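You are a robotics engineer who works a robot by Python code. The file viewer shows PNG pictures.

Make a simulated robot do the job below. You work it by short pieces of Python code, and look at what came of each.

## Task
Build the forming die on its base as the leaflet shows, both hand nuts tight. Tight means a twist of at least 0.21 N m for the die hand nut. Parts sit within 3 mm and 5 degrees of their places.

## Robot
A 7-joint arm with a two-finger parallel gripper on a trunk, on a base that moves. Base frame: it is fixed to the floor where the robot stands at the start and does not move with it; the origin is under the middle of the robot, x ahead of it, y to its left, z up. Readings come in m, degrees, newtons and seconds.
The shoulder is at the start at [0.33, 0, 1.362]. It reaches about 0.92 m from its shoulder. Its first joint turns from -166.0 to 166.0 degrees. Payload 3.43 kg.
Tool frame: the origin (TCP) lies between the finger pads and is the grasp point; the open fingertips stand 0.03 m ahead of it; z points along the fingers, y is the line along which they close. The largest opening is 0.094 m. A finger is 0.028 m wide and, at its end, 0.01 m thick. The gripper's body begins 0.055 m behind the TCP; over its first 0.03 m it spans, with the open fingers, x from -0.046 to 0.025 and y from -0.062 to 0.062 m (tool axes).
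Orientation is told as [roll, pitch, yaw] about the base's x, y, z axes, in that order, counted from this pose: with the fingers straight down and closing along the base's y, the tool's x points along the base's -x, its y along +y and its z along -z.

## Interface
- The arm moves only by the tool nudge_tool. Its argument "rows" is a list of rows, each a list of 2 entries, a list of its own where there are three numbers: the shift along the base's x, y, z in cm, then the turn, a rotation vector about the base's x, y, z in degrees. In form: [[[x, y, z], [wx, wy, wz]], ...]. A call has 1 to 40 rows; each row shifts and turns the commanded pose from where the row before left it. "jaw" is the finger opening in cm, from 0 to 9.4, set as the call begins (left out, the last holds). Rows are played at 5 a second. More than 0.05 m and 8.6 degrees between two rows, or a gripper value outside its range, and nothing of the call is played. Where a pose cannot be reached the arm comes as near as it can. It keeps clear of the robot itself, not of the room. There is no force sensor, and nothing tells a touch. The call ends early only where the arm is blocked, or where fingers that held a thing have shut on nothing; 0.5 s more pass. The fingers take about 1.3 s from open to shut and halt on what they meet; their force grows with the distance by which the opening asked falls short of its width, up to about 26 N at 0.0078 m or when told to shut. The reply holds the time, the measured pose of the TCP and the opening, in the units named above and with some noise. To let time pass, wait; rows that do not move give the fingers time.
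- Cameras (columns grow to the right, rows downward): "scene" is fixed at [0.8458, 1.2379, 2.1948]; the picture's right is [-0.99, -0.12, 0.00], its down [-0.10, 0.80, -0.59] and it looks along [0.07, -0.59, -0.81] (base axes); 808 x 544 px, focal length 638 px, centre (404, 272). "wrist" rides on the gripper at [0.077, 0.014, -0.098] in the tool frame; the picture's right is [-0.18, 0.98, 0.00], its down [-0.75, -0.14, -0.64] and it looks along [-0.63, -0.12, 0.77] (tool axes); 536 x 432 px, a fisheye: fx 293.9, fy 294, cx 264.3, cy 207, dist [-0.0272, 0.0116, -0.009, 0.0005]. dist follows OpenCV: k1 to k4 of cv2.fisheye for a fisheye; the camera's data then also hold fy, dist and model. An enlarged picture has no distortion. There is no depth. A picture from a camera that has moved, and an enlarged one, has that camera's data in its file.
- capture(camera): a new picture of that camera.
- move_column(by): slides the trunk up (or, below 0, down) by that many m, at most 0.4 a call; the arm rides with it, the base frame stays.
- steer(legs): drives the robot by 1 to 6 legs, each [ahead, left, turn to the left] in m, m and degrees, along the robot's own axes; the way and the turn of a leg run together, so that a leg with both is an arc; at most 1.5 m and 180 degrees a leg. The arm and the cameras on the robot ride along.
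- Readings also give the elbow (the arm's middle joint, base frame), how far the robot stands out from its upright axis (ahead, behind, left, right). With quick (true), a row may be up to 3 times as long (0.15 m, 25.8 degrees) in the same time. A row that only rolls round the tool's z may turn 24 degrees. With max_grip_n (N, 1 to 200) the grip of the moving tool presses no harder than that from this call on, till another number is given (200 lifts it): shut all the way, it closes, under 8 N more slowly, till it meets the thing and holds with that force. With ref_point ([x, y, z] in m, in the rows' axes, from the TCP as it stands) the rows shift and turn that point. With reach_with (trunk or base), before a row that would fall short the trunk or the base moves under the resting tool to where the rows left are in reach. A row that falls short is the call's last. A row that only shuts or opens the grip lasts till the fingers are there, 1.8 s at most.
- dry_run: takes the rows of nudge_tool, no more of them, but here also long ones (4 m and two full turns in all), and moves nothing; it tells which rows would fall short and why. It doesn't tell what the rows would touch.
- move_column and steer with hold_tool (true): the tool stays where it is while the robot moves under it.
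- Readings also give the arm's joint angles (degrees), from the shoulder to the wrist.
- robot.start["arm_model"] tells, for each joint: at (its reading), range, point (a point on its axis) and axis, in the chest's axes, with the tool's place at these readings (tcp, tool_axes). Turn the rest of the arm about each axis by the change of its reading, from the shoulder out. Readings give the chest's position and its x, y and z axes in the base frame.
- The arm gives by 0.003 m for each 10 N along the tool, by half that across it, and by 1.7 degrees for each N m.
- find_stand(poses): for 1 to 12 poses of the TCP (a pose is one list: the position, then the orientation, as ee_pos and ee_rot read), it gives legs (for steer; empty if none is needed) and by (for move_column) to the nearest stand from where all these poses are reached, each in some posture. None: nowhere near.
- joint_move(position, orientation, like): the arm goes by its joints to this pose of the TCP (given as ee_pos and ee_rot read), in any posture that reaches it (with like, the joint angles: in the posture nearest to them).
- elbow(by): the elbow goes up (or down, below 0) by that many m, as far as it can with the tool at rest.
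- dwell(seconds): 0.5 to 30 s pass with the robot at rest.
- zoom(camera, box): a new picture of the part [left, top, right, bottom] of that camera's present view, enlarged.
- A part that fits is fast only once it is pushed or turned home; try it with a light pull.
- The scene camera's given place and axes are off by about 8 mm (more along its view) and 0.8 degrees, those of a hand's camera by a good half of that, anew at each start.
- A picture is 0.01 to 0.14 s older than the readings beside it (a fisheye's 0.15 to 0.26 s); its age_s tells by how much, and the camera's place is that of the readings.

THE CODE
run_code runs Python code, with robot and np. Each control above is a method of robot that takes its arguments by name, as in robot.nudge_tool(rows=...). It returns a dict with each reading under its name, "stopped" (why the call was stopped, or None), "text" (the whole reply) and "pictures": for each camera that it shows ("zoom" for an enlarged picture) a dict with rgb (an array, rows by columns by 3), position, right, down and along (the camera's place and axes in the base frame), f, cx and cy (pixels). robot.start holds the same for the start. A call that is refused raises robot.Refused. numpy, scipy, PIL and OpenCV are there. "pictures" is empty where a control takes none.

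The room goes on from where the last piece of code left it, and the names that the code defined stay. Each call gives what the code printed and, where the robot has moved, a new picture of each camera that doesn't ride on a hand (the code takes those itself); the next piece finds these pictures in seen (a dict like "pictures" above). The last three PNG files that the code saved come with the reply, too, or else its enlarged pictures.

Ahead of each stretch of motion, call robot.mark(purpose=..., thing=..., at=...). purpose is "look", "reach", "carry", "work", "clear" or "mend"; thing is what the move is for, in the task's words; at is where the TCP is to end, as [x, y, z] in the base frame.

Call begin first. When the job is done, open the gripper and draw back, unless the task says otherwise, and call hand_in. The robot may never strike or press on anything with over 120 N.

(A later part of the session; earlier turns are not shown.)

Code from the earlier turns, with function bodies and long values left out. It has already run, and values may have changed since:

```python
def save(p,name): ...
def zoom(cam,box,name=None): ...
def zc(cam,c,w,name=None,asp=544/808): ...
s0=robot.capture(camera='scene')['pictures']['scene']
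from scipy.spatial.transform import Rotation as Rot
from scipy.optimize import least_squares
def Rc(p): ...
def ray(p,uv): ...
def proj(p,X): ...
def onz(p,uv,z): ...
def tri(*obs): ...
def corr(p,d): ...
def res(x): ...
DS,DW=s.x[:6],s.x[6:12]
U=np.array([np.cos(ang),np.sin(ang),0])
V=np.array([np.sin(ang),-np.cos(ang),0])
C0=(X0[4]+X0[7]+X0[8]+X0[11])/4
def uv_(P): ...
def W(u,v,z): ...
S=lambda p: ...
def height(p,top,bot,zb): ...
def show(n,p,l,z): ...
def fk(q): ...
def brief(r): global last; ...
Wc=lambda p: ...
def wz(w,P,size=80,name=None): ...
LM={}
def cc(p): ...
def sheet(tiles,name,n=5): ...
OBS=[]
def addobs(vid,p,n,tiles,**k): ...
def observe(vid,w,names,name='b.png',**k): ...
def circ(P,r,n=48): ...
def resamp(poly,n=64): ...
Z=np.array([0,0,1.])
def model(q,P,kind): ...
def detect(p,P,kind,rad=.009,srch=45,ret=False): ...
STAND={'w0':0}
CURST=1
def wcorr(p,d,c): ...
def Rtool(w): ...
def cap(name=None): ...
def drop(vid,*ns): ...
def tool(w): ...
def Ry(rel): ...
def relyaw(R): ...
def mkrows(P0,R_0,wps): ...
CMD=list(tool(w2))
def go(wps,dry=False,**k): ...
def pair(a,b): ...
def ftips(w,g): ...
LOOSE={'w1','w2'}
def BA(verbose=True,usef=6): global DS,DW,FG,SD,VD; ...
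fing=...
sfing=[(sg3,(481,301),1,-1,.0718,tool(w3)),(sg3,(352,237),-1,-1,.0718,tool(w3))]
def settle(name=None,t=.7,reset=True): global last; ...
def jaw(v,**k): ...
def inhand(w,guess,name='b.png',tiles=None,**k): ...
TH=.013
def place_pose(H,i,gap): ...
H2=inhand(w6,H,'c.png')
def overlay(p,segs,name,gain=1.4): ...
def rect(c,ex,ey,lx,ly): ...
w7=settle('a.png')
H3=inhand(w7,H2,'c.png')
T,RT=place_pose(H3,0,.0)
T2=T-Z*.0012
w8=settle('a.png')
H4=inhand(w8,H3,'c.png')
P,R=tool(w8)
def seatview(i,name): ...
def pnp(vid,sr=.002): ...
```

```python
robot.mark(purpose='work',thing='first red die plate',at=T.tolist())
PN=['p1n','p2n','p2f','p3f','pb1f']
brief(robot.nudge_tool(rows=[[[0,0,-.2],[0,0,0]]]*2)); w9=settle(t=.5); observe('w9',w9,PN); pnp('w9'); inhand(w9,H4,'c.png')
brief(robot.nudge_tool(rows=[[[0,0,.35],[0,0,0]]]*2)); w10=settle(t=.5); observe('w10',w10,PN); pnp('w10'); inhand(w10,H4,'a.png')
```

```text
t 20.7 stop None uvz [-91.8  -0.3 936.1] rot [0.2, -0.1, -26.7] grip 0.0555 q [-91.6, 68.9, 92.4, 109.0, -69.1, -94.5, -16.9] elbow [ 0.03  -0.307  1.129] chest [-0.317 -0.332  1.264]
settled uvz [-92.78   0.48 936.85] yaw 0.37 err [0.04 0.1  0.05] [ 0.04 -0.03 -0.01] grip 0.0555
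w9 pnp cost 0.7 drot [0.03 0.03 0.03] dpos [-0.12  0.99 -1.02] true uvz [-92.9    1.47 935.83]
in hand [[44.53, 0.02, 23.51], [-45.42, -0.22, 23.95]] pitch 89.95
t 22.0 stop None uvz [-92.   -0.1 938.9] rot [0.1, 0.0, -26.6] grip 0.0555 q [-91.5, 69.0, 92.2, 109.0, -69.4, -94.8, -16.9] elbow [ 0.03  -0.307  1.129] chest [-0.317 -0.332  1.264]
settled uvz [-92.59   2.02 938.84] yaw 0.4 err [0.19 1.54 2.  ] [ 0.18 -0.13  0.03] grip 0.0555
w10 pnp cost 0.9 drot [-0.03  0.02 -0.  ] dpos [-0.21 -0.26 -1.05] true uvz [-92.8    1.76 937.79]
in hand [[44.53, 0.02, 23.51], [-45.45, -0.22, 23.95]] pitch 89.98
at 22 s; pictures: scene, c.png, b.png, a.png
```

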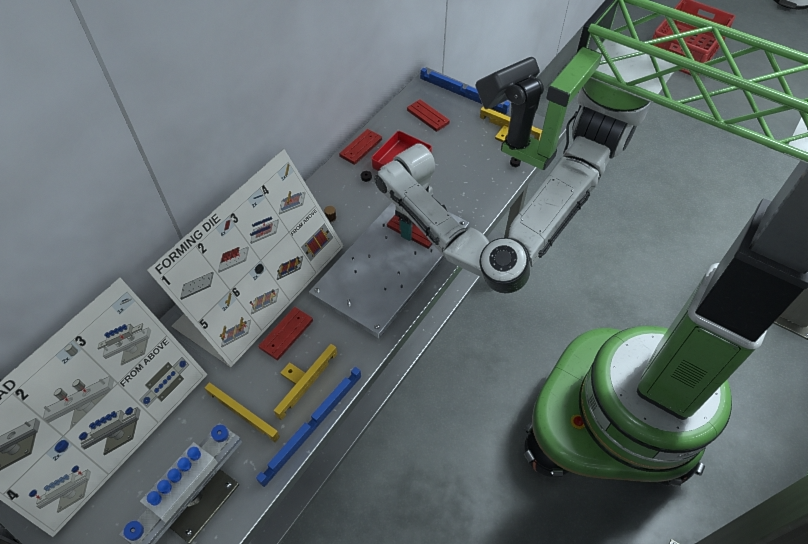

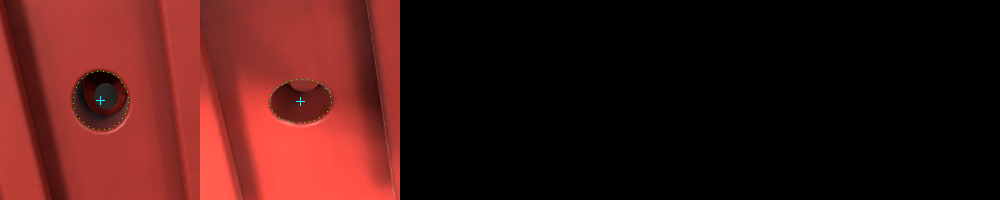

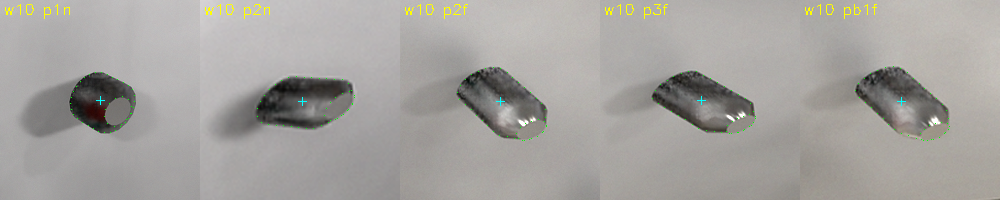

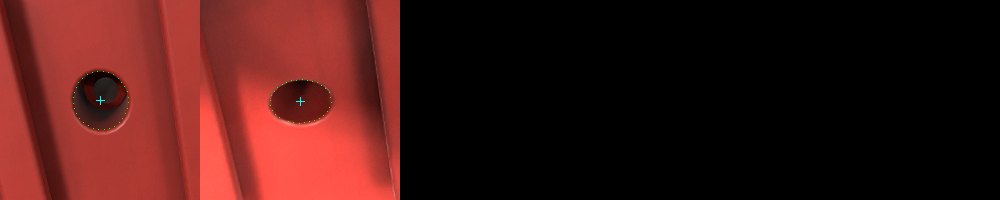

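```python
def fix(vid,w,names,name='b.png',**k):
    observe(vid,w,names,name,**k); P,R=pnp(vid,.0005); CMD[:]=[P,R]; return P,R
CMD[:]=pnp('w10',.0005)
go([(CMD[0]-Z*.0025+U*.0003,CMD[1],.003)])
robot.mark(purpose='clear',thing='first red die plate',at=(CMD[0]+Z*.04).tolist())
jaw(7.0)
c,y=pair(LM['r3b'],LM['r3a']); print(uv_(c),y); P=CMD[0]
wp=[(P+Z*.035,CMD[1],.018),(W(-.13,.06,1.0),Ry(25),.03),(W(-.26,.27,1.0),Ry(y-8),.035),(c+Z*.07,Ry(y),.025)]
go(wp,dry=True)
robot.mark(purpose='reach',thing='second red die plate',at=(c+Z*.022).tolist())
go(wp); w11=settle('a.png',reset=False); print(uv_(CMD[0])*1e3); observe('w11',w11,['r3a','r3b','p1f','p2f','pb0f','pb1f','p1n']); pnp('w11',.0005); seatview(0,'c.png')
```

```text
w10 pnp cost 1.0 drot [-0.  0.  0.] dpos [-0.23 -0.25 -0.96] true uvz [-92.82   1.77 937.88]
t 22.9 stop None uvz [-91.8   1.2 936.4] rot [0.1, -0.1, -26.7] grip 0.0555 q [-91.6, 68.9, 92.3, 108.9, -69.1, -94.6, -16.8] elbow [ 0.029 -0.305  1.128] chest [-0.317 -0.332  1.264]
t 23.6 stop None uvz [-92.1   0.9 936.1] rot [0.1, -0.1, -26.7] grip 0.0706 q [-91.6, 68.8, 92.4, 108.9, -69.1, -94.6, -16.8] elbow [ 0.03  -0.307  1.127] chest [-0.317 -0.332  1.264]
[-0.2762  0.3106  0.8924] 87.81017078434627
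16 every row is in reach
t 27.3 stop None uvz [-275.4  309.   963.6] rot [-0.1, -0.3, 60.8] grip 0.0706 q [-29.9, 75.0, 74.0, 46.9, -68.1, -91.0, -102.1] elbow [-0.168 -0.002  1.176] chest [-0.317 -0.331  1.263]
settled uvz [-275.22  309.7   962.44] yaw 87.89 err [ 1.   -0.89  0.  ] [-0.09  0.31  0.08] grip 0.0706
[-276.2177  310.5821  962.4364]
w11 pnp cost 61.6 drot [-0.01  0.01 -0.05] dpos [-0.82  0.6  -0.28] true uvz [-276.03  310.3   962.16]
at 28 s; pictures: scene, a.png, b.png, c.png
```

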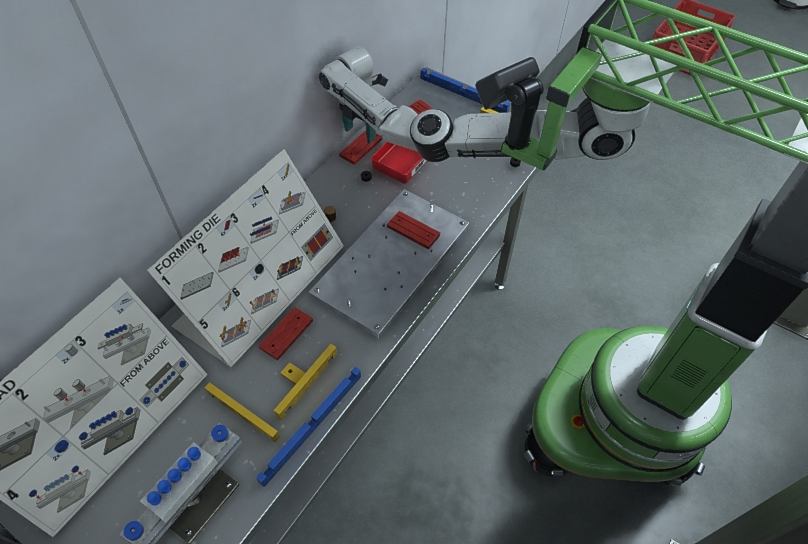

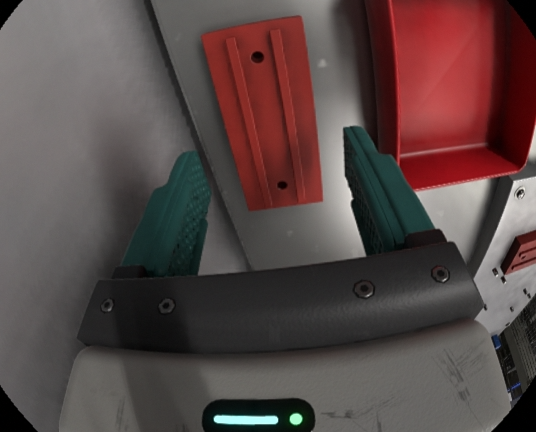

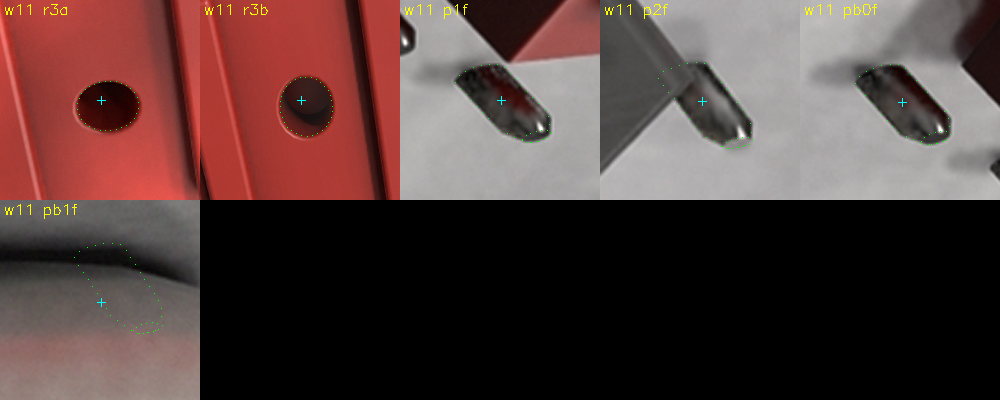

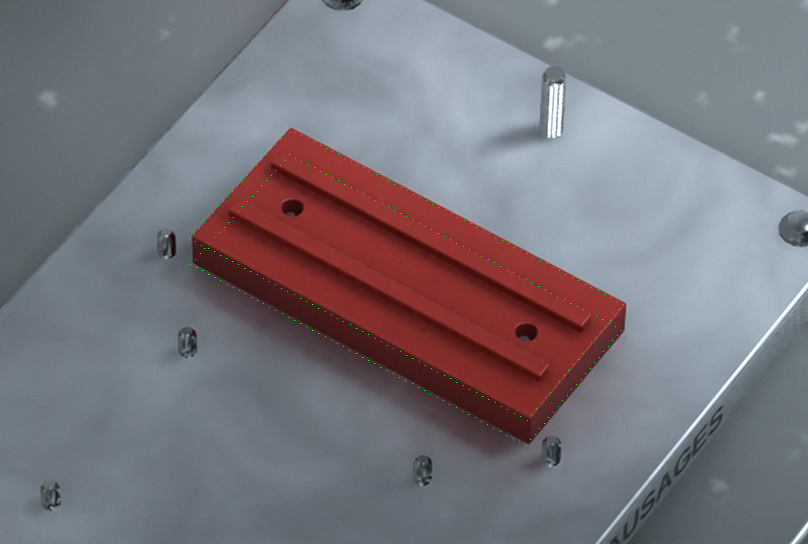

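```python
drop('w11','pb1f'); OBS[:]=[o for o in OBS if o[0]!='w9']
def BA(verbose=False):
    global DS,DW,VD,SD,FG
    names=[n for n in LM if any(o[2]==n for o in OBS)]; vids=[]
    for o in OBS:
        if o[0]!='s' and o[0] not in vids: vids.append(o[0])
    for v in vids: STAND.setdefault(v,CURST)
    sts=sorted({STAND[v] for v in vids}-{1})
    N=len(OBS); Rr=np.array([Rc(o[1]) for o in OBS]); Pp=np.array([o[1]['position'] for o in OBS])
    dd=np.array([[(o[3][0]-o[1]['cx'])/o[1]['f'],(o[3][1]-o[1]['cy'])/o[1]['f'],1] for o in OBS]); dd/=np.linalg.norm(dd,axis=1)[:,None]
    iss=np.array([o[0]=='s' for o in OBS]); li=np.array([names.index(o[2]) for o in OBS]); vi=np.array([vids.index(o[0]) if o[0]!='s' else -1 for o in OBS])
    si=np.array([sts.index(STAND[o[0]]) if o[0]!='s' and STAND[o[0]] in sts else -1 for o in OBS])
    dist=np.linalg.norm(np.array([LM[o[2]] for o in OBS])-Pp,axis=1); sig=np.where(iss,.00012,np.hypot(.00005,dist*.0003))
    ip=[i for i,n in enumerate(names) if n[0]=='p']; ir=[i for i,n in enumerate(names) if n[0]=='r']; nv=len(vids); ns=len(sts)
    pi=np.array([(names.index('p%dn'%i),names.index('p%df'%i)) for i in range(4)]+[(names.index('r%da'%i),names.index('r%db'%i)) for i in range(1,5)])
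    sv=np.array([[.004]*3+[.003]*3 if v in LOOSE else [.0004]*3+[.0006]*3 for v in vids])
    def un(x): return x[:6],x[6:12],x[12:12+6*nv].reshape(-1,6),x[12+6*nv:12+6*nv+3*ns].reshape(-1,3),x[12+6*nv+3*ns:-3].reshape(-1,3),x[-3:]
    def fpt(p,sx,sy,g,fg,T=None):
        P,R=T or tool(p); return P+R@[sx*(.0135+fg[0]),sy*(g/2+fg[1]),.03+fg[2]]
    cache={}
    def res(x):
        ds,dw,vd,sd,X,fg=un(x); D=np.where(iss[:,None],ds,dw); v=np.vstack([vd,np.zeros(6)])[vi]; s_=np.vstack([sd,np.zeros(3)])[si]
        o=Pp+np.einsum('nij,nj->ni',Rr,D[:,3:])+v[:,3:]; d=Rot.from_rotvec(v[:,:3]).apply(np.einsum('nij,nj->ni',Rr,Rot.from_rotvec(D[:,:3]).apply(dd)))
        Rs=Rot.from_rotvec(np.outer(s_[:,2],Z)); o=C0+Rs.apply(o-C0)+np.c_[s_[:,:2],np.zeros(N)]; d=Rs.apply(d)
        r=[(np.cross(X[li]-o,d)/sig[:,None]).ravel(),ds[:3]/np.radians(.6),ds[3:]/[.006,.006,.012],dw[:3]/np.radians(.35),dw[3:]/.004,(vd/sv).ravel(),(sd/[.002,.002,.002]).ravel(),fg/[.001,.001,.0007]]
        pt=np.linalg.norm(X[pi[:,0]]-X[pi[:,1]],axis=1)
        r+=[(X[ip,2]-X[ip,2].mean())/.00005,(X[ir,2]-X[ir,2].mean())/.0001,(pt-pt.mean())/.00005,[(pt.mean()-.09)/.0002]]
        key=np.r_[ds,dw,fg].tobytes()
        if key not in cache: cache[key]=[(proj(corr(p,dw),fpt(p,sx,sy,g,fg))[0]-uv)/2 for p,uv,sx,sy,g in fing]+[(proj(corr(p,ds),fpt(p,sx,sy,g,fg,T))[0]-uv)/1.5 for p,uv,sx,sy,g,T in sfing]
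        return np.concatenate(r+cache[key])
    x0=np.r_[DS,DW,np.concatenate([VD.get(v,np.zeros(6)) for v in vids]),np.zeros(3*ns),np.array([LM[n] for n in names]).ravel(),FG]
    s=least_squares(res,x0,x_scale=.001,loss='soft_l1',f_scale=2.5,max_nfev=25); DS,DW,vd,sd,X,FG=un(s.x); VD=dict(zip(vids,vd)); SD=dict(zip(sts,sd))
    for n,P in zip(names,X): LM[n]=P
    e=np.linalg.norm(s.fun[:3*N].reshape(-1,3),axis=1)
    print('cost',round(s.cost,1),'N',N,'bad',[(o[0],o[2],round(k,1)) for o,k in zip(OBS,e) if k>3],'DW',np.degrees(DW[:3]),DW[3:]*1e3,'stands',{k:(v*1e3).round(2).tolist() for k,v in SD.items()})
    if verbose:
        for v in vids: print(' ',v,np.degrees(VD[v][:3]).round(3),(VD[v][3:]*1e3).round(2))
        print({n:(uv_(LM[n])*1e3).round(1).tolist() for n in names})
BA(True); CMD[:]=pnp('w11',.0005); HR=.0036; TH=.0135
settle.__defaults__=(None,.6,False)
c,y=pair(LM['r3b'],LM['r3a']); g=c+Z*.022
go([(g+Z*.015,Ry(y),.02),(g,Ry(y),.008)]); assert not last['stopped']
jaw(0); w12=settle(t=.5); P,R=fix('w12',w12,['r3a','r3b']); H=inhand(w12,[R.T@(LM[n]-P) for n in('r3b','r3a')],'c.png'); drop('w12','r3a','r3b')
assert abs(last['grip_width']-.0555)<.002
T,RT=place_pose(H,2,.016)
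robot.mark(purpose='carry',thing='second red die plate',at=place_pose(H,2,0)[0].tolist())
go([(P+Z*.05,R,.018),(P+Z*.08-V*.05+U*.02,Ry(y-8),.03),(T+Z*.04+V*.035-U*.04,Ry(6),.04),(T+Z*.012,RT,.022),(T,RT,.012)]); w13=settle('a.png')
H2=inhand(w13,H,'c.png'); P,R=fix('w13',w13,['p1n','p3n','pb1n','pb0n','pb0f','pb1f']); T,RT=place_pose(H2,2,.016); print((uv_(T)-uv_(P))*1e3,relyaw(RT),relyaw(R))
```

```text
cost 24.7 N 90 bad [] DW [-0.2298 -0.263  -0.4741] [-3.472   0.3966  2.6243] stands {0: [0.9, 0.27, 1.29]}
  w1 [ 0.016 -0.014  0.125] [-0.81 -0.81  0.15]
  w0 [-0.011 -0.     0.003] [0.08 0.02 0.44]
  w2 [-0.091 -0.016  0.04 ] [ 0.11 -1.36 -1.34]
  w3_2 [-0.001 -0.002  0.007] [0.24 0.09 0.32]
  w4 [ 0.008 -0.004  0.004] [ 0.13  0.51 -0.34]
  w6 [ 0.001 -0.004 -0.001] [ 0.35 -0.1   0.14]
  w7 [ 0.006  0.001 -0.009] [-0.55  0.42  0.52]
  w8 [-0.001  0.003  0.011] [ 0.7  -0.33 -0.64]
  w10 [-0.001 -0.001 -0.   ] [-0.46  0.1  -0.65]
  w11 [-0.002  0.    -0.019] [ 0.26 -0.17  0.  ]
{'p0n': [-92.4, -43.0, 904.4], 'p0f': [-91.9, 46.9, 904.4], 'p1n': [-35.1, -43.4, 904.4], 'p1f': [-34.6, 46.5, 904.4], 'p2n': [38.3, -43.9, 904.4], 'p2f': [38.9, 46.0, 904.4], 'p3n': [95.6, -44.2, 904.4], 'p3f': [96.2, 45.7, 904.4], 'pb0n': [-64.5, -72.2, 904.4], 'pb0f': [-63.6, 75.7, 904.4], 'pb1n': [67.3, -73.0, 904.4], 'pb1f': [68.3, 74.9, 904.4], 'r1a': [275.5, 79.7, 893.1], 'r1b': [365.4, 79.3, 893.1], 'r2a': [-93.9, 227.8, 893.1], 'r2b': [-92.3, 317.7, 893.1], 'r3a': [-230.9, 311.9, 893.1], 'r3b': [-320.8, 308.6, 893.1], 'r4a': [-489.4, 181.2, 893.1], 'r4b': [-508.7, 269.0, 893.1]}
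w11 pnp cost 0.7 drot [ 0.   -0.   -0.02] dpos [-0.04  0.33  0.  ] true uvz [-275.26  310.03  962.44]
t 29.7 stop None uvz [-276.   309.7  915.4] rot [-0.3, 0.2, 60.8] grip 0.0706 q [-28.9, 71.3, 73.9, 43.8, -65.7, -86.8, -100.1] elbow [-0.174 -0.004  1.153] chest [-0.318 -0.331  1.263]
t 31.4 stop None uvz [-276.4  309.9  917.5] rot [-0.2, 0.2, 60.8] grip 0.0557 q [-28.8, 71.3, 73.8, 43.7, -65.7, -86.9, -100.1] elbow [-0.173 -0.004  1.156] chest [-0.318 -0.331  1.263]
settled uvz [-276.19  310.49  916.17] yaw 87.88 err [-0.32  0.23  1.03] [-0.26 -0.08  0.  ] grip 0.0557
w12 pnp cost 0.2 drot [ 0. -0.  0.] dpos [ 0.98 -0.23  0.21] true uvz [-275.21  310.25  916.38]
in hand [[45.57, 0.1, 23.29], [-44.36, 0.06, 23.18]] pitch 89.93
t 36.2 stop None uvz [ 38.1   2.3 953.2] rot [0.3, 0.2, -26.6] grip 0.0557 q [-95.0, 73.7, 88.8, 91.4, -73.5, -91.8, 4.1] elbow [ 0.042 -0.327  1.159] chest [-0.317 -0.331  1.262]
settled uvz [ 36.77   1.55 952.28] yaw 0.34 err [-1.72 -0.12  0.16] [ 0.12  0.21 -0.08] grip 0.0557
in hand [[45.51, 0.01, 23.29], [-44.33, -0.11, 23.18]] pitch 89.84
w13 pnp cost 225.2 drot [0.04 0.02 0.05] dpos [ 0.91  0.69 -0.51] true uvz [ 37.69   2.24 951.77]
[ 0.9372 -0.587   0.3544] 0.4776633514984283 0.39140453883163673
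at 37 s; pictures: scene, a.png, c.png, b.png
```

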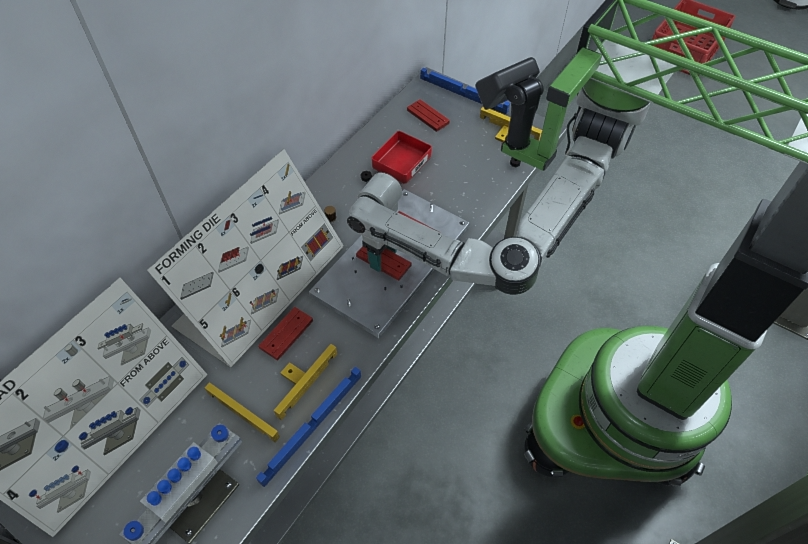

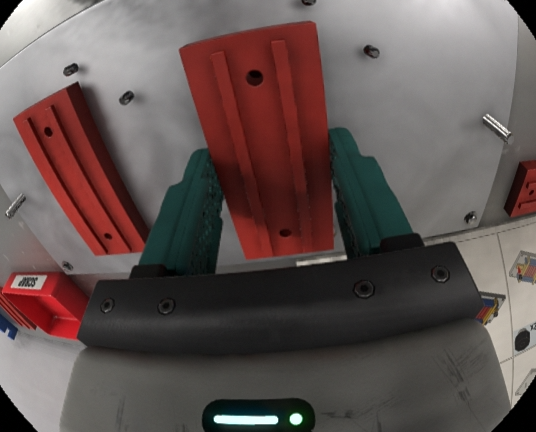

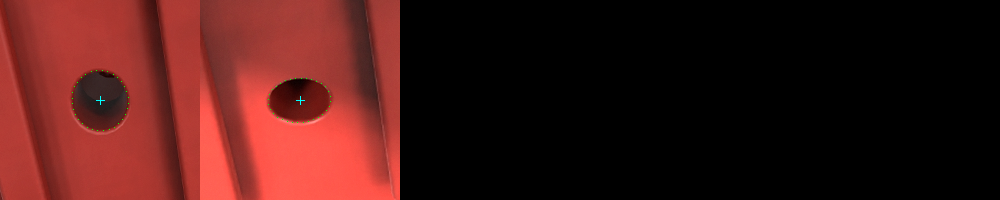

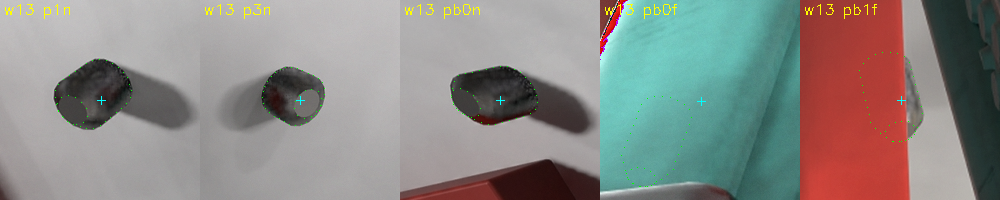

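```python
drop('w13','pb0f','pb1f'); CMD[:]=pnp('w13',.0005); P,R=CMD; print((uv_(T)-uv_(P))*1e3)
st13=[wz(w13,W(.182,0,.913),70),wz(w13,W(-.178,.002,.913),70)]
go([(place_pose(H2,2,.0115)[0],RT,.003),(place_pose(H2,2,-.001)[0],RT,.003)]); w14=settle('a.png')
H3=inhand(w14,H2,'c.png'); observe('w14',w14,['p1n','p3n','pb0n']); P,R=pnp('w14',.0005); print((uv_(place_pose(H3,2,0)[0])-uv_(P))*1e3); seatview(2,'b.png')
```

```text
w13 pnp cost 1.9 drot [ 0.   -0.01  0.02] dpos [ 0.86  0.66 -0.35] true uvz [ 37.64   2.21 951.94]
[ 0.9869 -0.5541  0.1903]
t 38.5 stop None uvz [ 38.    0.9 936.3] rot [0.0, 0.3, -26.7] grip 0.0557 q [-95.0, 72.4, 89.6, 90.5, -72.3, -90.7, 4.9] elbow [ 0.037 -0.331  1.153] chest [-0.318 -0.331  1.263]
settled uvz [ 37.86   2.   936.83] yaw 0.36 err [-0.76  0.34  1.7 ] [ 0.12  0.05 -0.11] grip 0.0557
in hand [[45.56, 0.02, 23.29], [-44.33, -0.08, 23.18]] pitch 89.89
w14 pnp cost 2.0 drot [ 0.   -0.01  0.03] dpos [ 0.66 -0.25 -0.28] true uvz [ 38.52   1.75 936.55]
[ 0.0848 -0.0753 -0.4202]
at 39 s; pictures: scene, a.png, c.png, b.png
```

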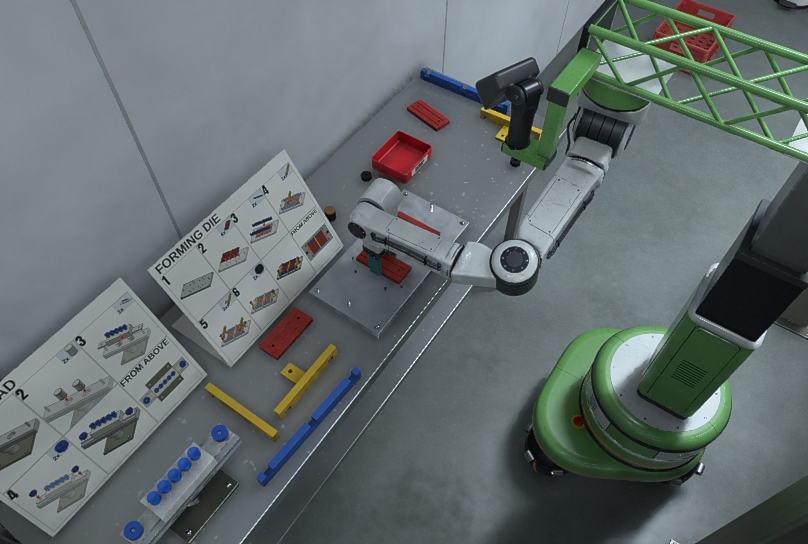

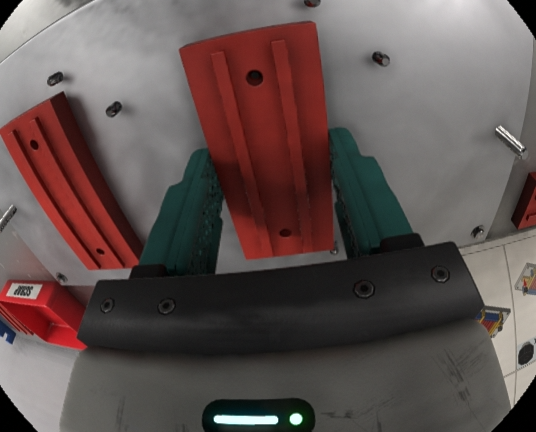

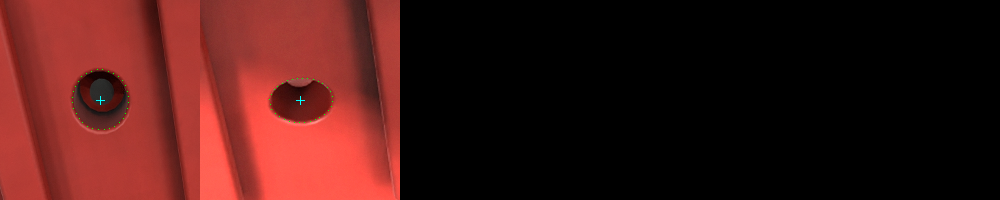

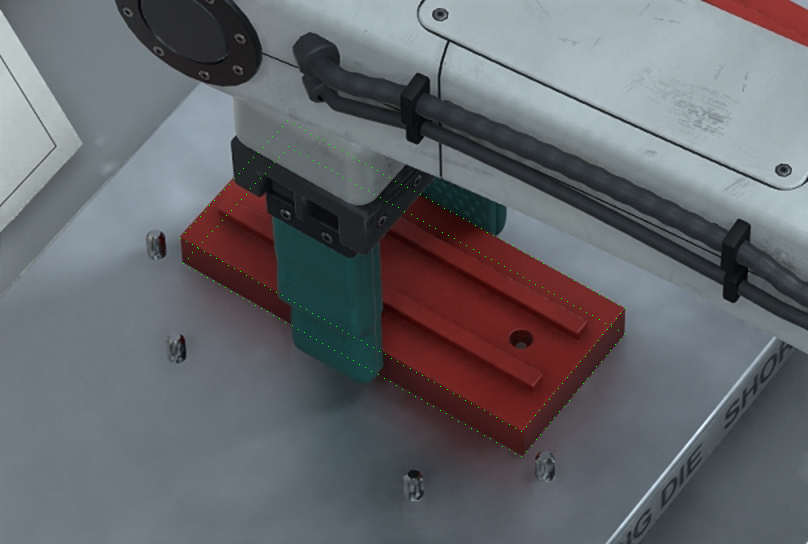

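```python
TH=.0139
robot.mark(purpose='clear',thing='second red die plate',at=(CMD[0]+Z*.04).tolist()); jaw(7.0)
c,y=pair(LM['r4a'],LM['r4b']); print(uv_(c),y); P=CMD[0]
robot.mark(purpose='reach',thing='third red die plate',at=(c+Z*.0255).tolist())
go([(P+Z*.035,CMD[1],.018),(W(-.02,.02,1.0),Ry(-1),.035),(c+Z*.1+U*.05-V*.02,Ry(y+1),.045),(c+Z*.055,Ry(y),.025)]); w15=settle('a.png')
print(uv_(CMD[0])*1e3); fix('w15',w15,['r4a','r4b']); seatview(2,'c.png')
```

```text
t 40.1 stop None uvz [ 39.    1.1 935.3] rot [-0.1, 0.3, -26.6] grip 0.0696 q [-95.0, 72.3, 89.6, 90.4, -72.2, -90.7, 4.9] elbow [ 0.04  -0.327  1.151] chest [-0.318 -0.331  1.262]
[-0.4991  0.2251  0.8931] -12.395205427996864
t 44.2 stop None uvz [-498.9  224.4  947.9] rot [-0.1, 0.2, -39.2] grip 0.0696 q [-17.8, 73.9, 82.5, 65.6, -72.4, -90.0, -34.1] elbow [-0.242  0.02   1.164] chest [-0.318 -0.331  1.263]
settled uvz [-499.93  226.16  947.43] yaw -12.18 err [-0.86  1.1  -0.68] [ 0.06 -0.19  0.22] grip 0.0696
[-499.069   225.0646  948.1134]
w15 pnp cost 0.2 drot [0. 0. 0.] dpos [0.83 0.29 0.57] true uvz [-499.1   226.46  948.  ]
at 45 s; pictures: scene, a.png, b.png, c.png
```

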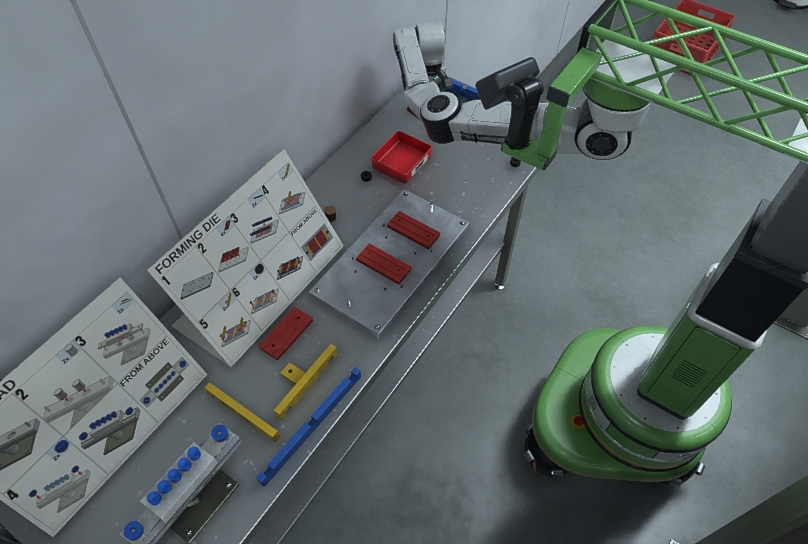

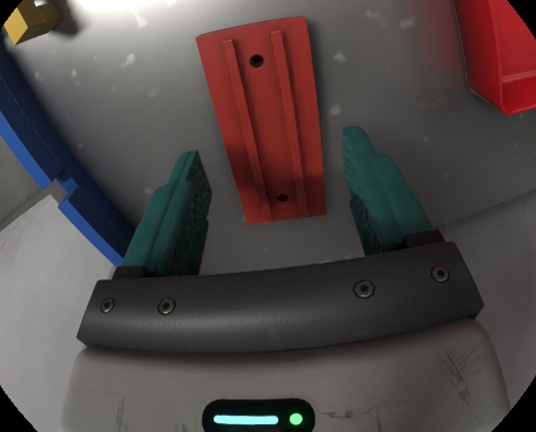

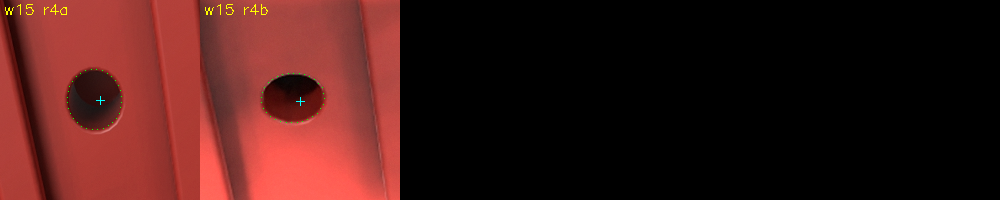

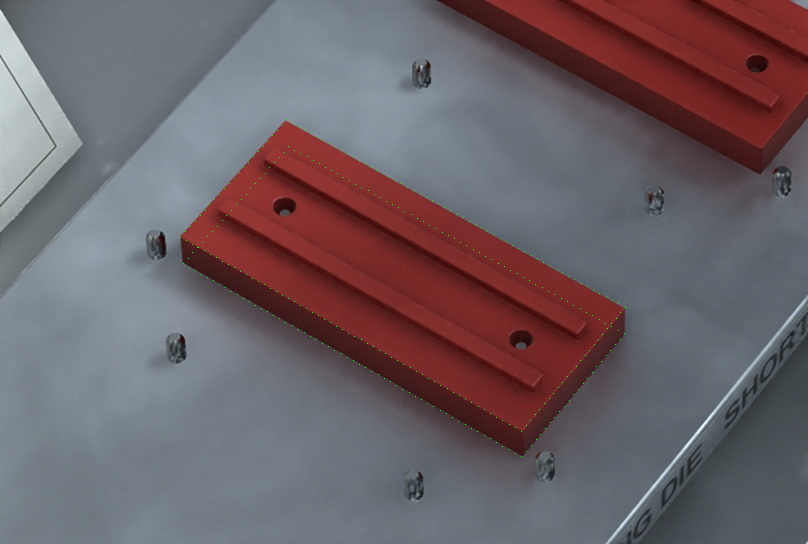

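```python
def addq(i,tiles):
    for j in 'nf':
        n='q%d%s'%(i,j); LM[n]=LM['p%d%s'%(i,j)]+Z*(TH-.005); p=zc('scene',proj(S(s0),LM[n])[0],134); addobs('s',p,n,tiles,srch=15)
        X=onz(S(p),OBS[-1][3],LM[n][2]); print(n,((uv_(X)-uv_(LM[n]))*1e3).round(2)); LM[n]=X
tiles=[]; addq(0,tiles); addq(2,tiles)
g=c+Z*.025
go([(g+Z*.012,Ry(y),.02),(g,Ry(y),.006)]); w16=settle(t=.5); P,R=fix('w16',w16,['r4a','r4b']); G=[R.T@(LM[n]-P) for n in('r4a','r4b')]; print(np.array(G)*1e3)
assert .0245<np.mean(G,0)[2]<.0262
jaw(0)
robot.mark(purpose='carry',thing='third red die plate',at=place_pose(np.array(G),1,.005)[0].tolist())
go([(P+Z*.012,R,.006)]); w17=settle('a.png',t=.5); H=inhand(w17,G,tiles=tiles); sheet(tiles,'c.png')
```

```text
q0n [-0.44 -0.53  0.  ]
q0f [-0.54 -0.54  0.  ]
q2n [0.1  0.09 0.  ]
q2f [ 0.14 -0.04  0.  ]
t 45.9 stop None uvz [-500.6  224.8  917.7] rot [0.4, 0.0, -39.6] grip 0.0696 q [-17.4, 71.6, 83.5, 64.3, -70.3, -88.0, -33.1] elbow [-0.244  0.016  1.15 ] chest [-0.318 -0.331  1.263]
settled uvz [-499.08  225.82  919.06] yaw -12.62 err [-0.01  0.76  0.95] [-0.09  0.47 -0.23] grip 0.0696
w16 pnp cost 0.3 drot [-0.   -0.   -0.01] dpos [ 0.63 -0.59 -0.67] true uvz [-498.45  225.24  918.4 ]
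[[ 44.9761  -1.038   25.2942]
 [-44.9243  -0.6734  25.2611]]
t 47.7 stop None uvz [-500.3  224.3  917.5] rot [0.4, 0.0, -39.6] grip 0.0556 q [-17.5, 71.6, 83.5, 64.5, -70.2, -88.1, -33.2] elbow [-0.245  0.018  1.149] chest [-0.318 -0.331  1.263]
t 48.7 stop None uvz [-498.4  224.6  930.8] rot [0.4, 0.0, -39.6] grip 0.0556 q [-17.6, 72.3, 82.8, 65.3, -70.6, -89.3, -33.6] elbow [-0.244  0.015  1.158] chest [-0.318 -0.331  1.263]
settled uvz [-498.64  226.05  930.92] yaw -12.62 err [-0.19  0.81  0.52] [-0.05  0.02  0.01] grip 0.0556
in hand [[44.56, -0.23, 25.29], [-45.5, 0.01, 25.26]] pitch 90.06
at 49 s; pictures: scene, b.png, a.png, c.png
```

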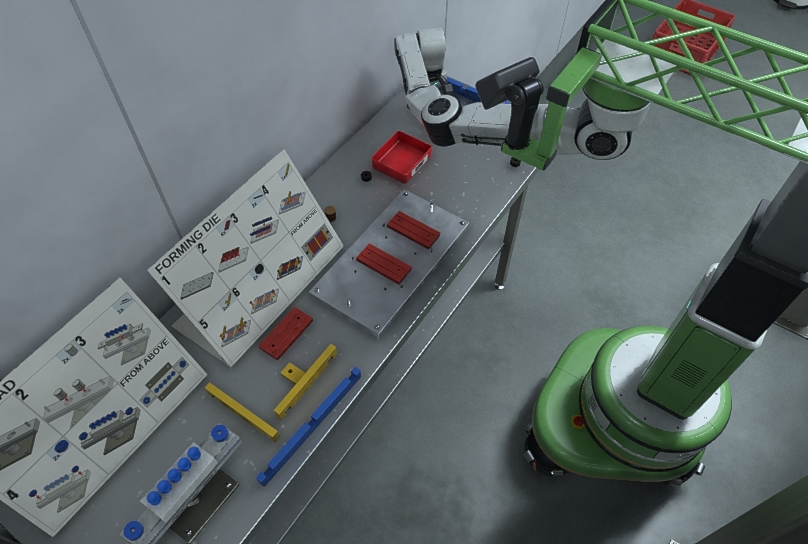

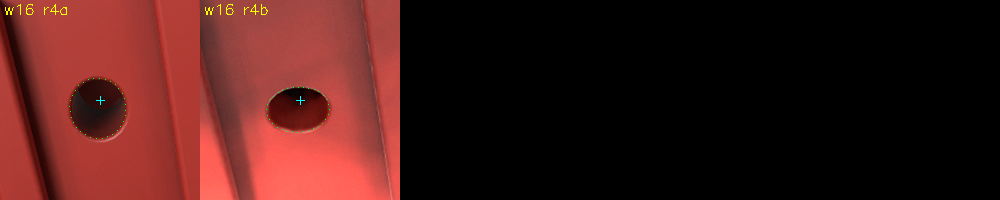

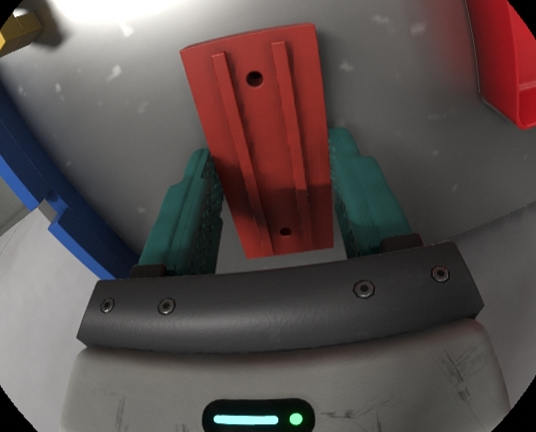

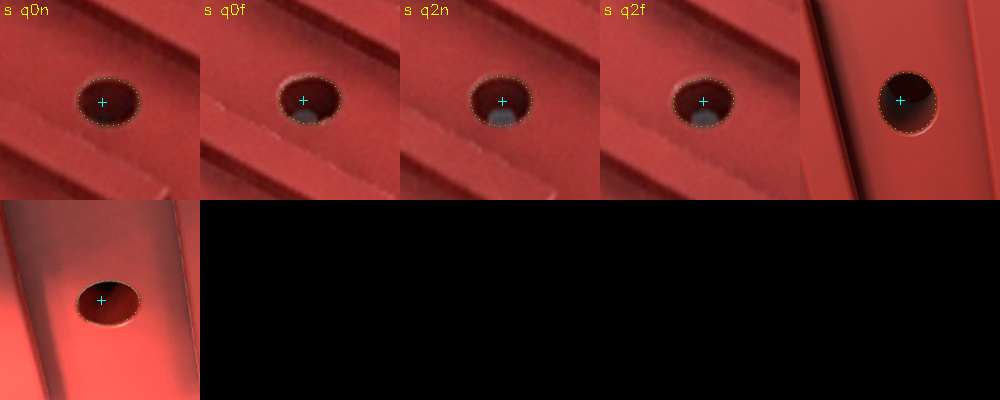

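```python
T,RT=place_pose(H,1,.019); P,R=CMD
go([(P+Z*.04,R,.02),(P+Z*.075+U*.04-V*.02,R,.03),(T+Z*.04-U*.045+V*.02,RT,.042),(T+Z*.014,RT,.02),(T,RT,.008)]); w18=settle('a.png')
H2=inhand(w18,H,'c.png'); P,R=fix('w18',w18,['q0n','q2n','q2f','p3n','p3f','pb1n','pb1f','pb0n']); T,RT=place_pose(H2,1,.019); print((uv_(T)-uv_(P))*1e3,relyaw(RT),relyaw(R))
```

```text
t 53.8 stop None uvz [-35.2  -0.7 958. ] rot [-0.3, -0.3, -26.9] grip 0.0556 q [-94.4, 71.9, 89.5, 102.9, -72.6, -94.2, -7.4] elbow [ 0.036 -0.323  1.15 ] chest [-0.317 -0.331  1.263]
settled uvz [-35.29  -0.82 957.01] yaw 0.19 err [-0.51 -1.91 -0.56] [-0.3  -0.39  0.02] grip 0.0556
in hand [[44.5, -0.16, 25.29], [-45.54, 0.05, 25.26]] pitch 90.04
w18 pnp cost 2.1 drot [ 0.01  0.01 -0.01] dpos [0.42 0.72 0.56] true uvz [-34.87  -0.1  957.56]
[0.0332 1.1405 0.0043] 0.18162870136067966 0.17683283597455102
at 54 s; pictures: scene, a.png, c.png, b.png
```

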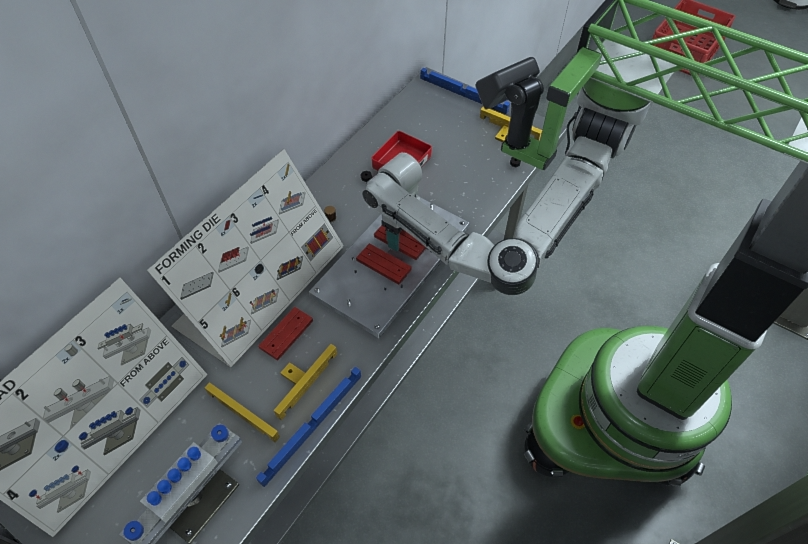

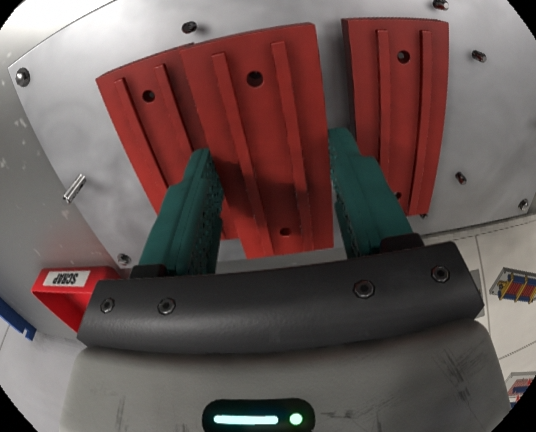

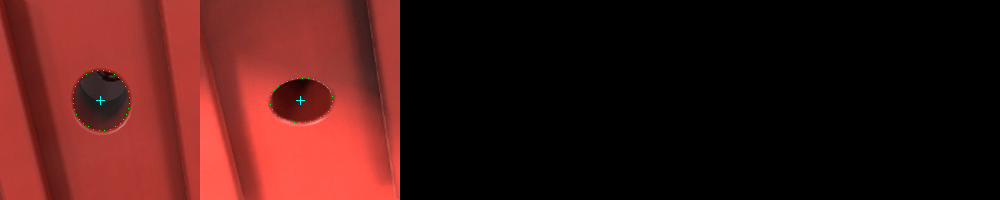

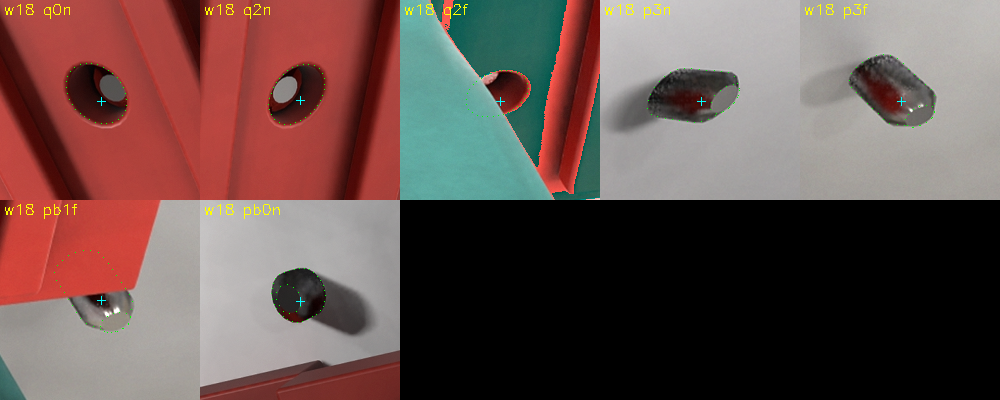

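```python
drop('w18','q2f','pb1f')
def half(Ra,Rb): return Rot.from_rotvec(Rot.from_matrix(Rb@Ra.T).as_rotvec()*.5).as_matrix()@Ra
RT=half(CMD[1],RT)
go([(place_pose(H2,1,.015)[0],RT,.003),(place_pose(H2,1,.005)[0],RT,.003)]); w19=settle('a.png')
H3=inhand(w19,H2,'c.png'); observe('w19',w19,['q0n','q2n','p3n','p3f','pb0n']); P,R=pnp('w19',.0005); print((uv_(place_pose(H3,1,0)[0])-uv_(P))*1e3); seatview(1,'b.png')
```

```text
t 55.8 stop None uvz [-34.6   0.7 944. ] rot [0.1, 0.0, -26.9] grip 0.0556 q [-94.1, 70.9, 90.5, 102.1, -71.1, -93.5, -7.2] elbow [ 0.033 -0.322  1.145] chest [-0.318 -0.332  1.264]
settled uvz [-35.89   0.88 945.32] yaw 0.11 err [-1.05 -0.17  1.75] [ 0.05  0.21 -0.07] grip 0.0556
in hand [[44.5, -0.16, 25.29], [-45.54, 0.05, 25.26]] pitch 90.04
w19 pnp cost 5.8 drot [ 0.01 -0.02  0.07] dpos [ 0.77  0.25 -1.51] true uvz [-35.11   1.12 943.81]
[ 0.2769 -0.0824 -5.2448]
at 56 s; pictures: scene, a.png, c.png, b.png
```

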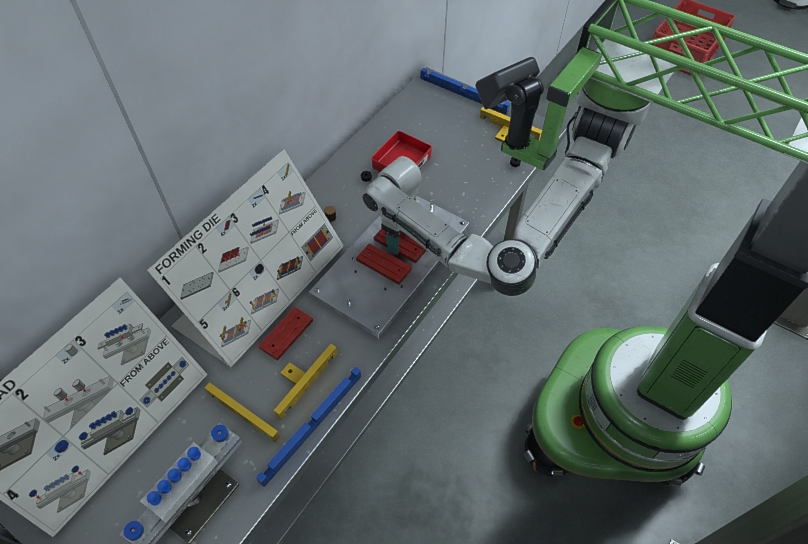

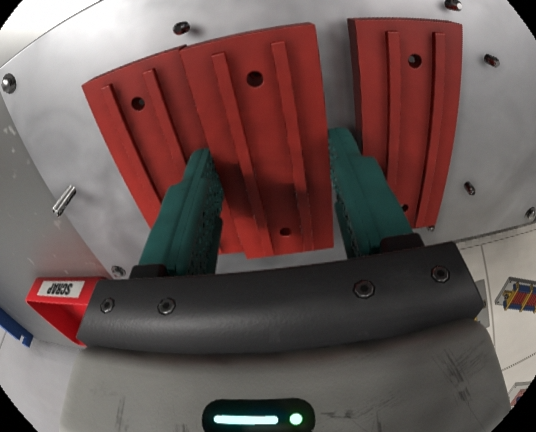

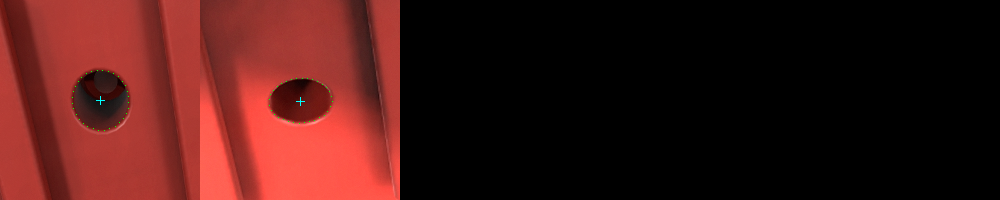

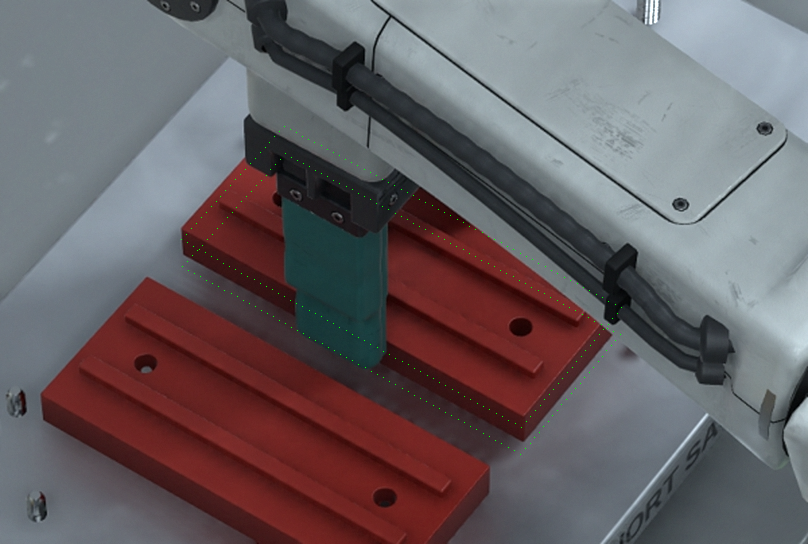

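```python
robot.mark(purpose='clear',thing='third red die plate',at=(CMD[0]+Z*.04).tolist()); jaw(6.1); w20=settle('a.png',t=.5); seatview(1,'b.png')
tiles=[]; addq(1,tiles); sheet(tiles,'c.png')
```

```text
t 57.9 stop None uvz [-34.7   1.3 943.8] rot [-0.1, -0.1, -26.9] grip 0.0612 q [-94.2, 70.8, 90.5, 102.1, -71.2, -93.4, -7.1] elbow [ 0.034 -0.325  1.141] chest [-0.318 -0.332  1.264]
settled uvz [-35.76   1.14 943.5 ] yaw 0.21 err [-0.92  0.1  -0.07] [-0.01 -0.16  0.03] grip 0.0612
q1n [ 0.36 -0.06  0.  ]
q1f [ 2.01 -1.51 -0.  ]
at 58 s; pictures: scene, a.png, b.png, c.png
```

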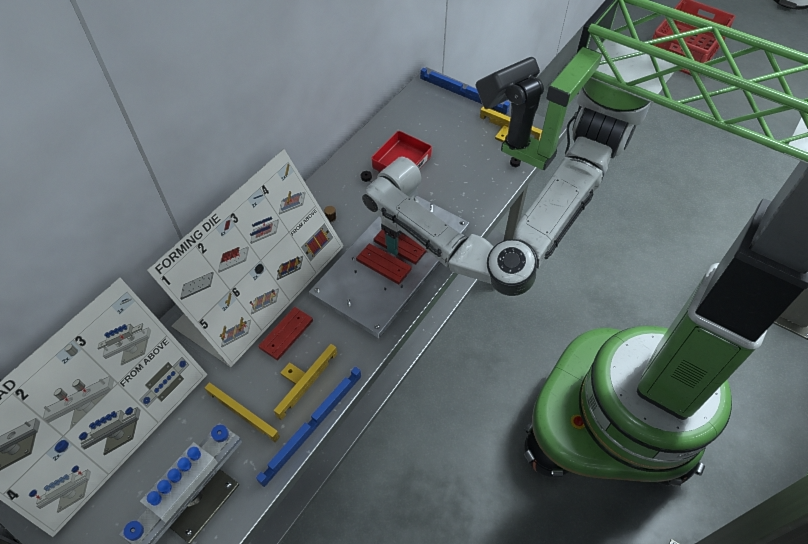

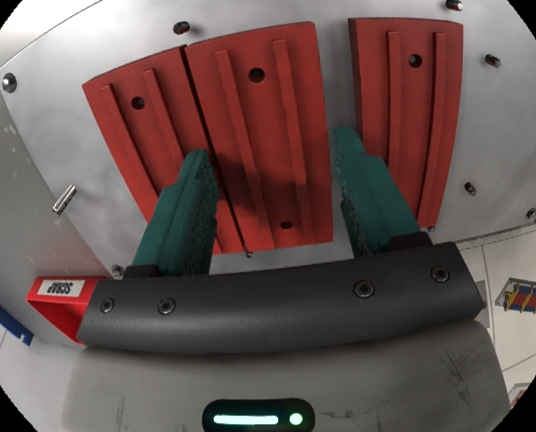

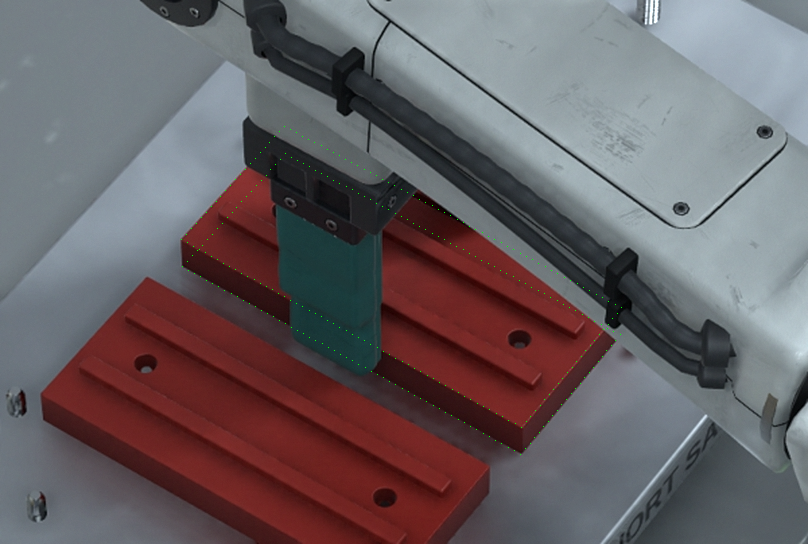

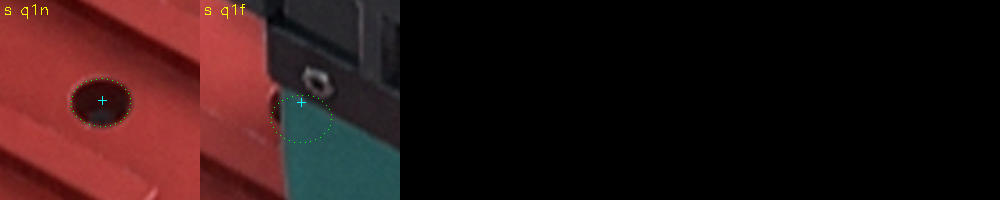

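```python
drop('s','q1f'); LM['q1f']=LM['p1f']+Z*(TH-.005); observe('w20',w20,['q0n','q1n','q1f','q2n','p3n','p3f','pb0n'])
go([(CMD[0]+Z*.012,CMD[1],.012),(CMD[0]+Z*.05,CMD[1],.02)])
c,y=pair(LM['r1a'],LM['r1b']); print(uv_(c),y)
robot.mark(purpose='reach',thing='fourth red die plate',at=(c+Z*.0255).tolist())
STAND.update({o[0]:STAND.get(o[0],1) for o in OBS if o[0]!='s'}); CURST=2
brief(robot.steer(legs=[[.065,.14,0]])); w21=settle(reset=True); fix('w21',w21,['q0n','q0f','q1n','q1f','q2f','p3f','pb1f','r1a','r1b'],'c.png')
go([(c+Z*.09-U*.03-V*.01,Ry(y-8),.03),(c+Z*.055,Ry(y),.02)],jaw=6.8); w22=settle('a.png'); print(uv_(CMD[0])*1e3); fix('w22',w22,['r1a','r1b'])
```

```text
t 59.7 stop None uvz [-34.7   0.3 993.1] rot [0.1, 0.0, -26.9] grip 0.0607 q [-93.4, 74.8, 86.5, 103.9, -76.0, -96.9, -8.8] elbow [ 0.045 -0.32   1.165] chest [-0.317 -0.332  1.262]
[0.3205 0.0795 0.8931] 90.26745496754559
t 65.4 stop stopped in leg 1: the robot was blocked (the scanner: something stands in the base's way); the commanded pose is now the measured one uvz [ 65.1  47.2 992.8] rot [0.1, 0.0, -26.8] grip 0.0607 q [-93.4, 74.8, 86.5, 103.8, -75.9, -96.9, -8.8] elbow [ 0.141 -0.274  1.166] chest [-0.218 -0.286  1.263]
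settled uvz [ 64.93  47.29 992.74] yaw 0.23 err [99.76 46.25 -0.83] [0.18 0.27 0.05] grip 0.0607
w21 pnp cost 9.8 drot [-0.01 -0.03  0.01] dpos [ 0.12  0.08 -0.56] true uvz [ 65.05  47.37 992.18]
t 69.6 stop None uvz [320.1  77.6 949.7] rot [0.1, 0.1, 63.0] grip 0.0676 q [-80.3, 74.7, 74.5, 42.7, -68.3, -89.1, -49.9] elbow [ 0.132 -0.194  1.175] chest [-0.218 -0.286  1.264]
settled uvz [319.73  77.97 947.62] yaw 89.98 err [-0.74 -1.55 -0.5 ] [ 0.28 -0.08 -0.29] grip 0.0676
[320.472   79.5182 948.1203]
w22 pnp cost 0.9 drot [-0.    0.   -0.01] dpos [-0.43  0.52  1.48] true uvz [319.3   78.49 949.1 ]
at 70 s; pictures: scene, c.png, a.png, b.png
```

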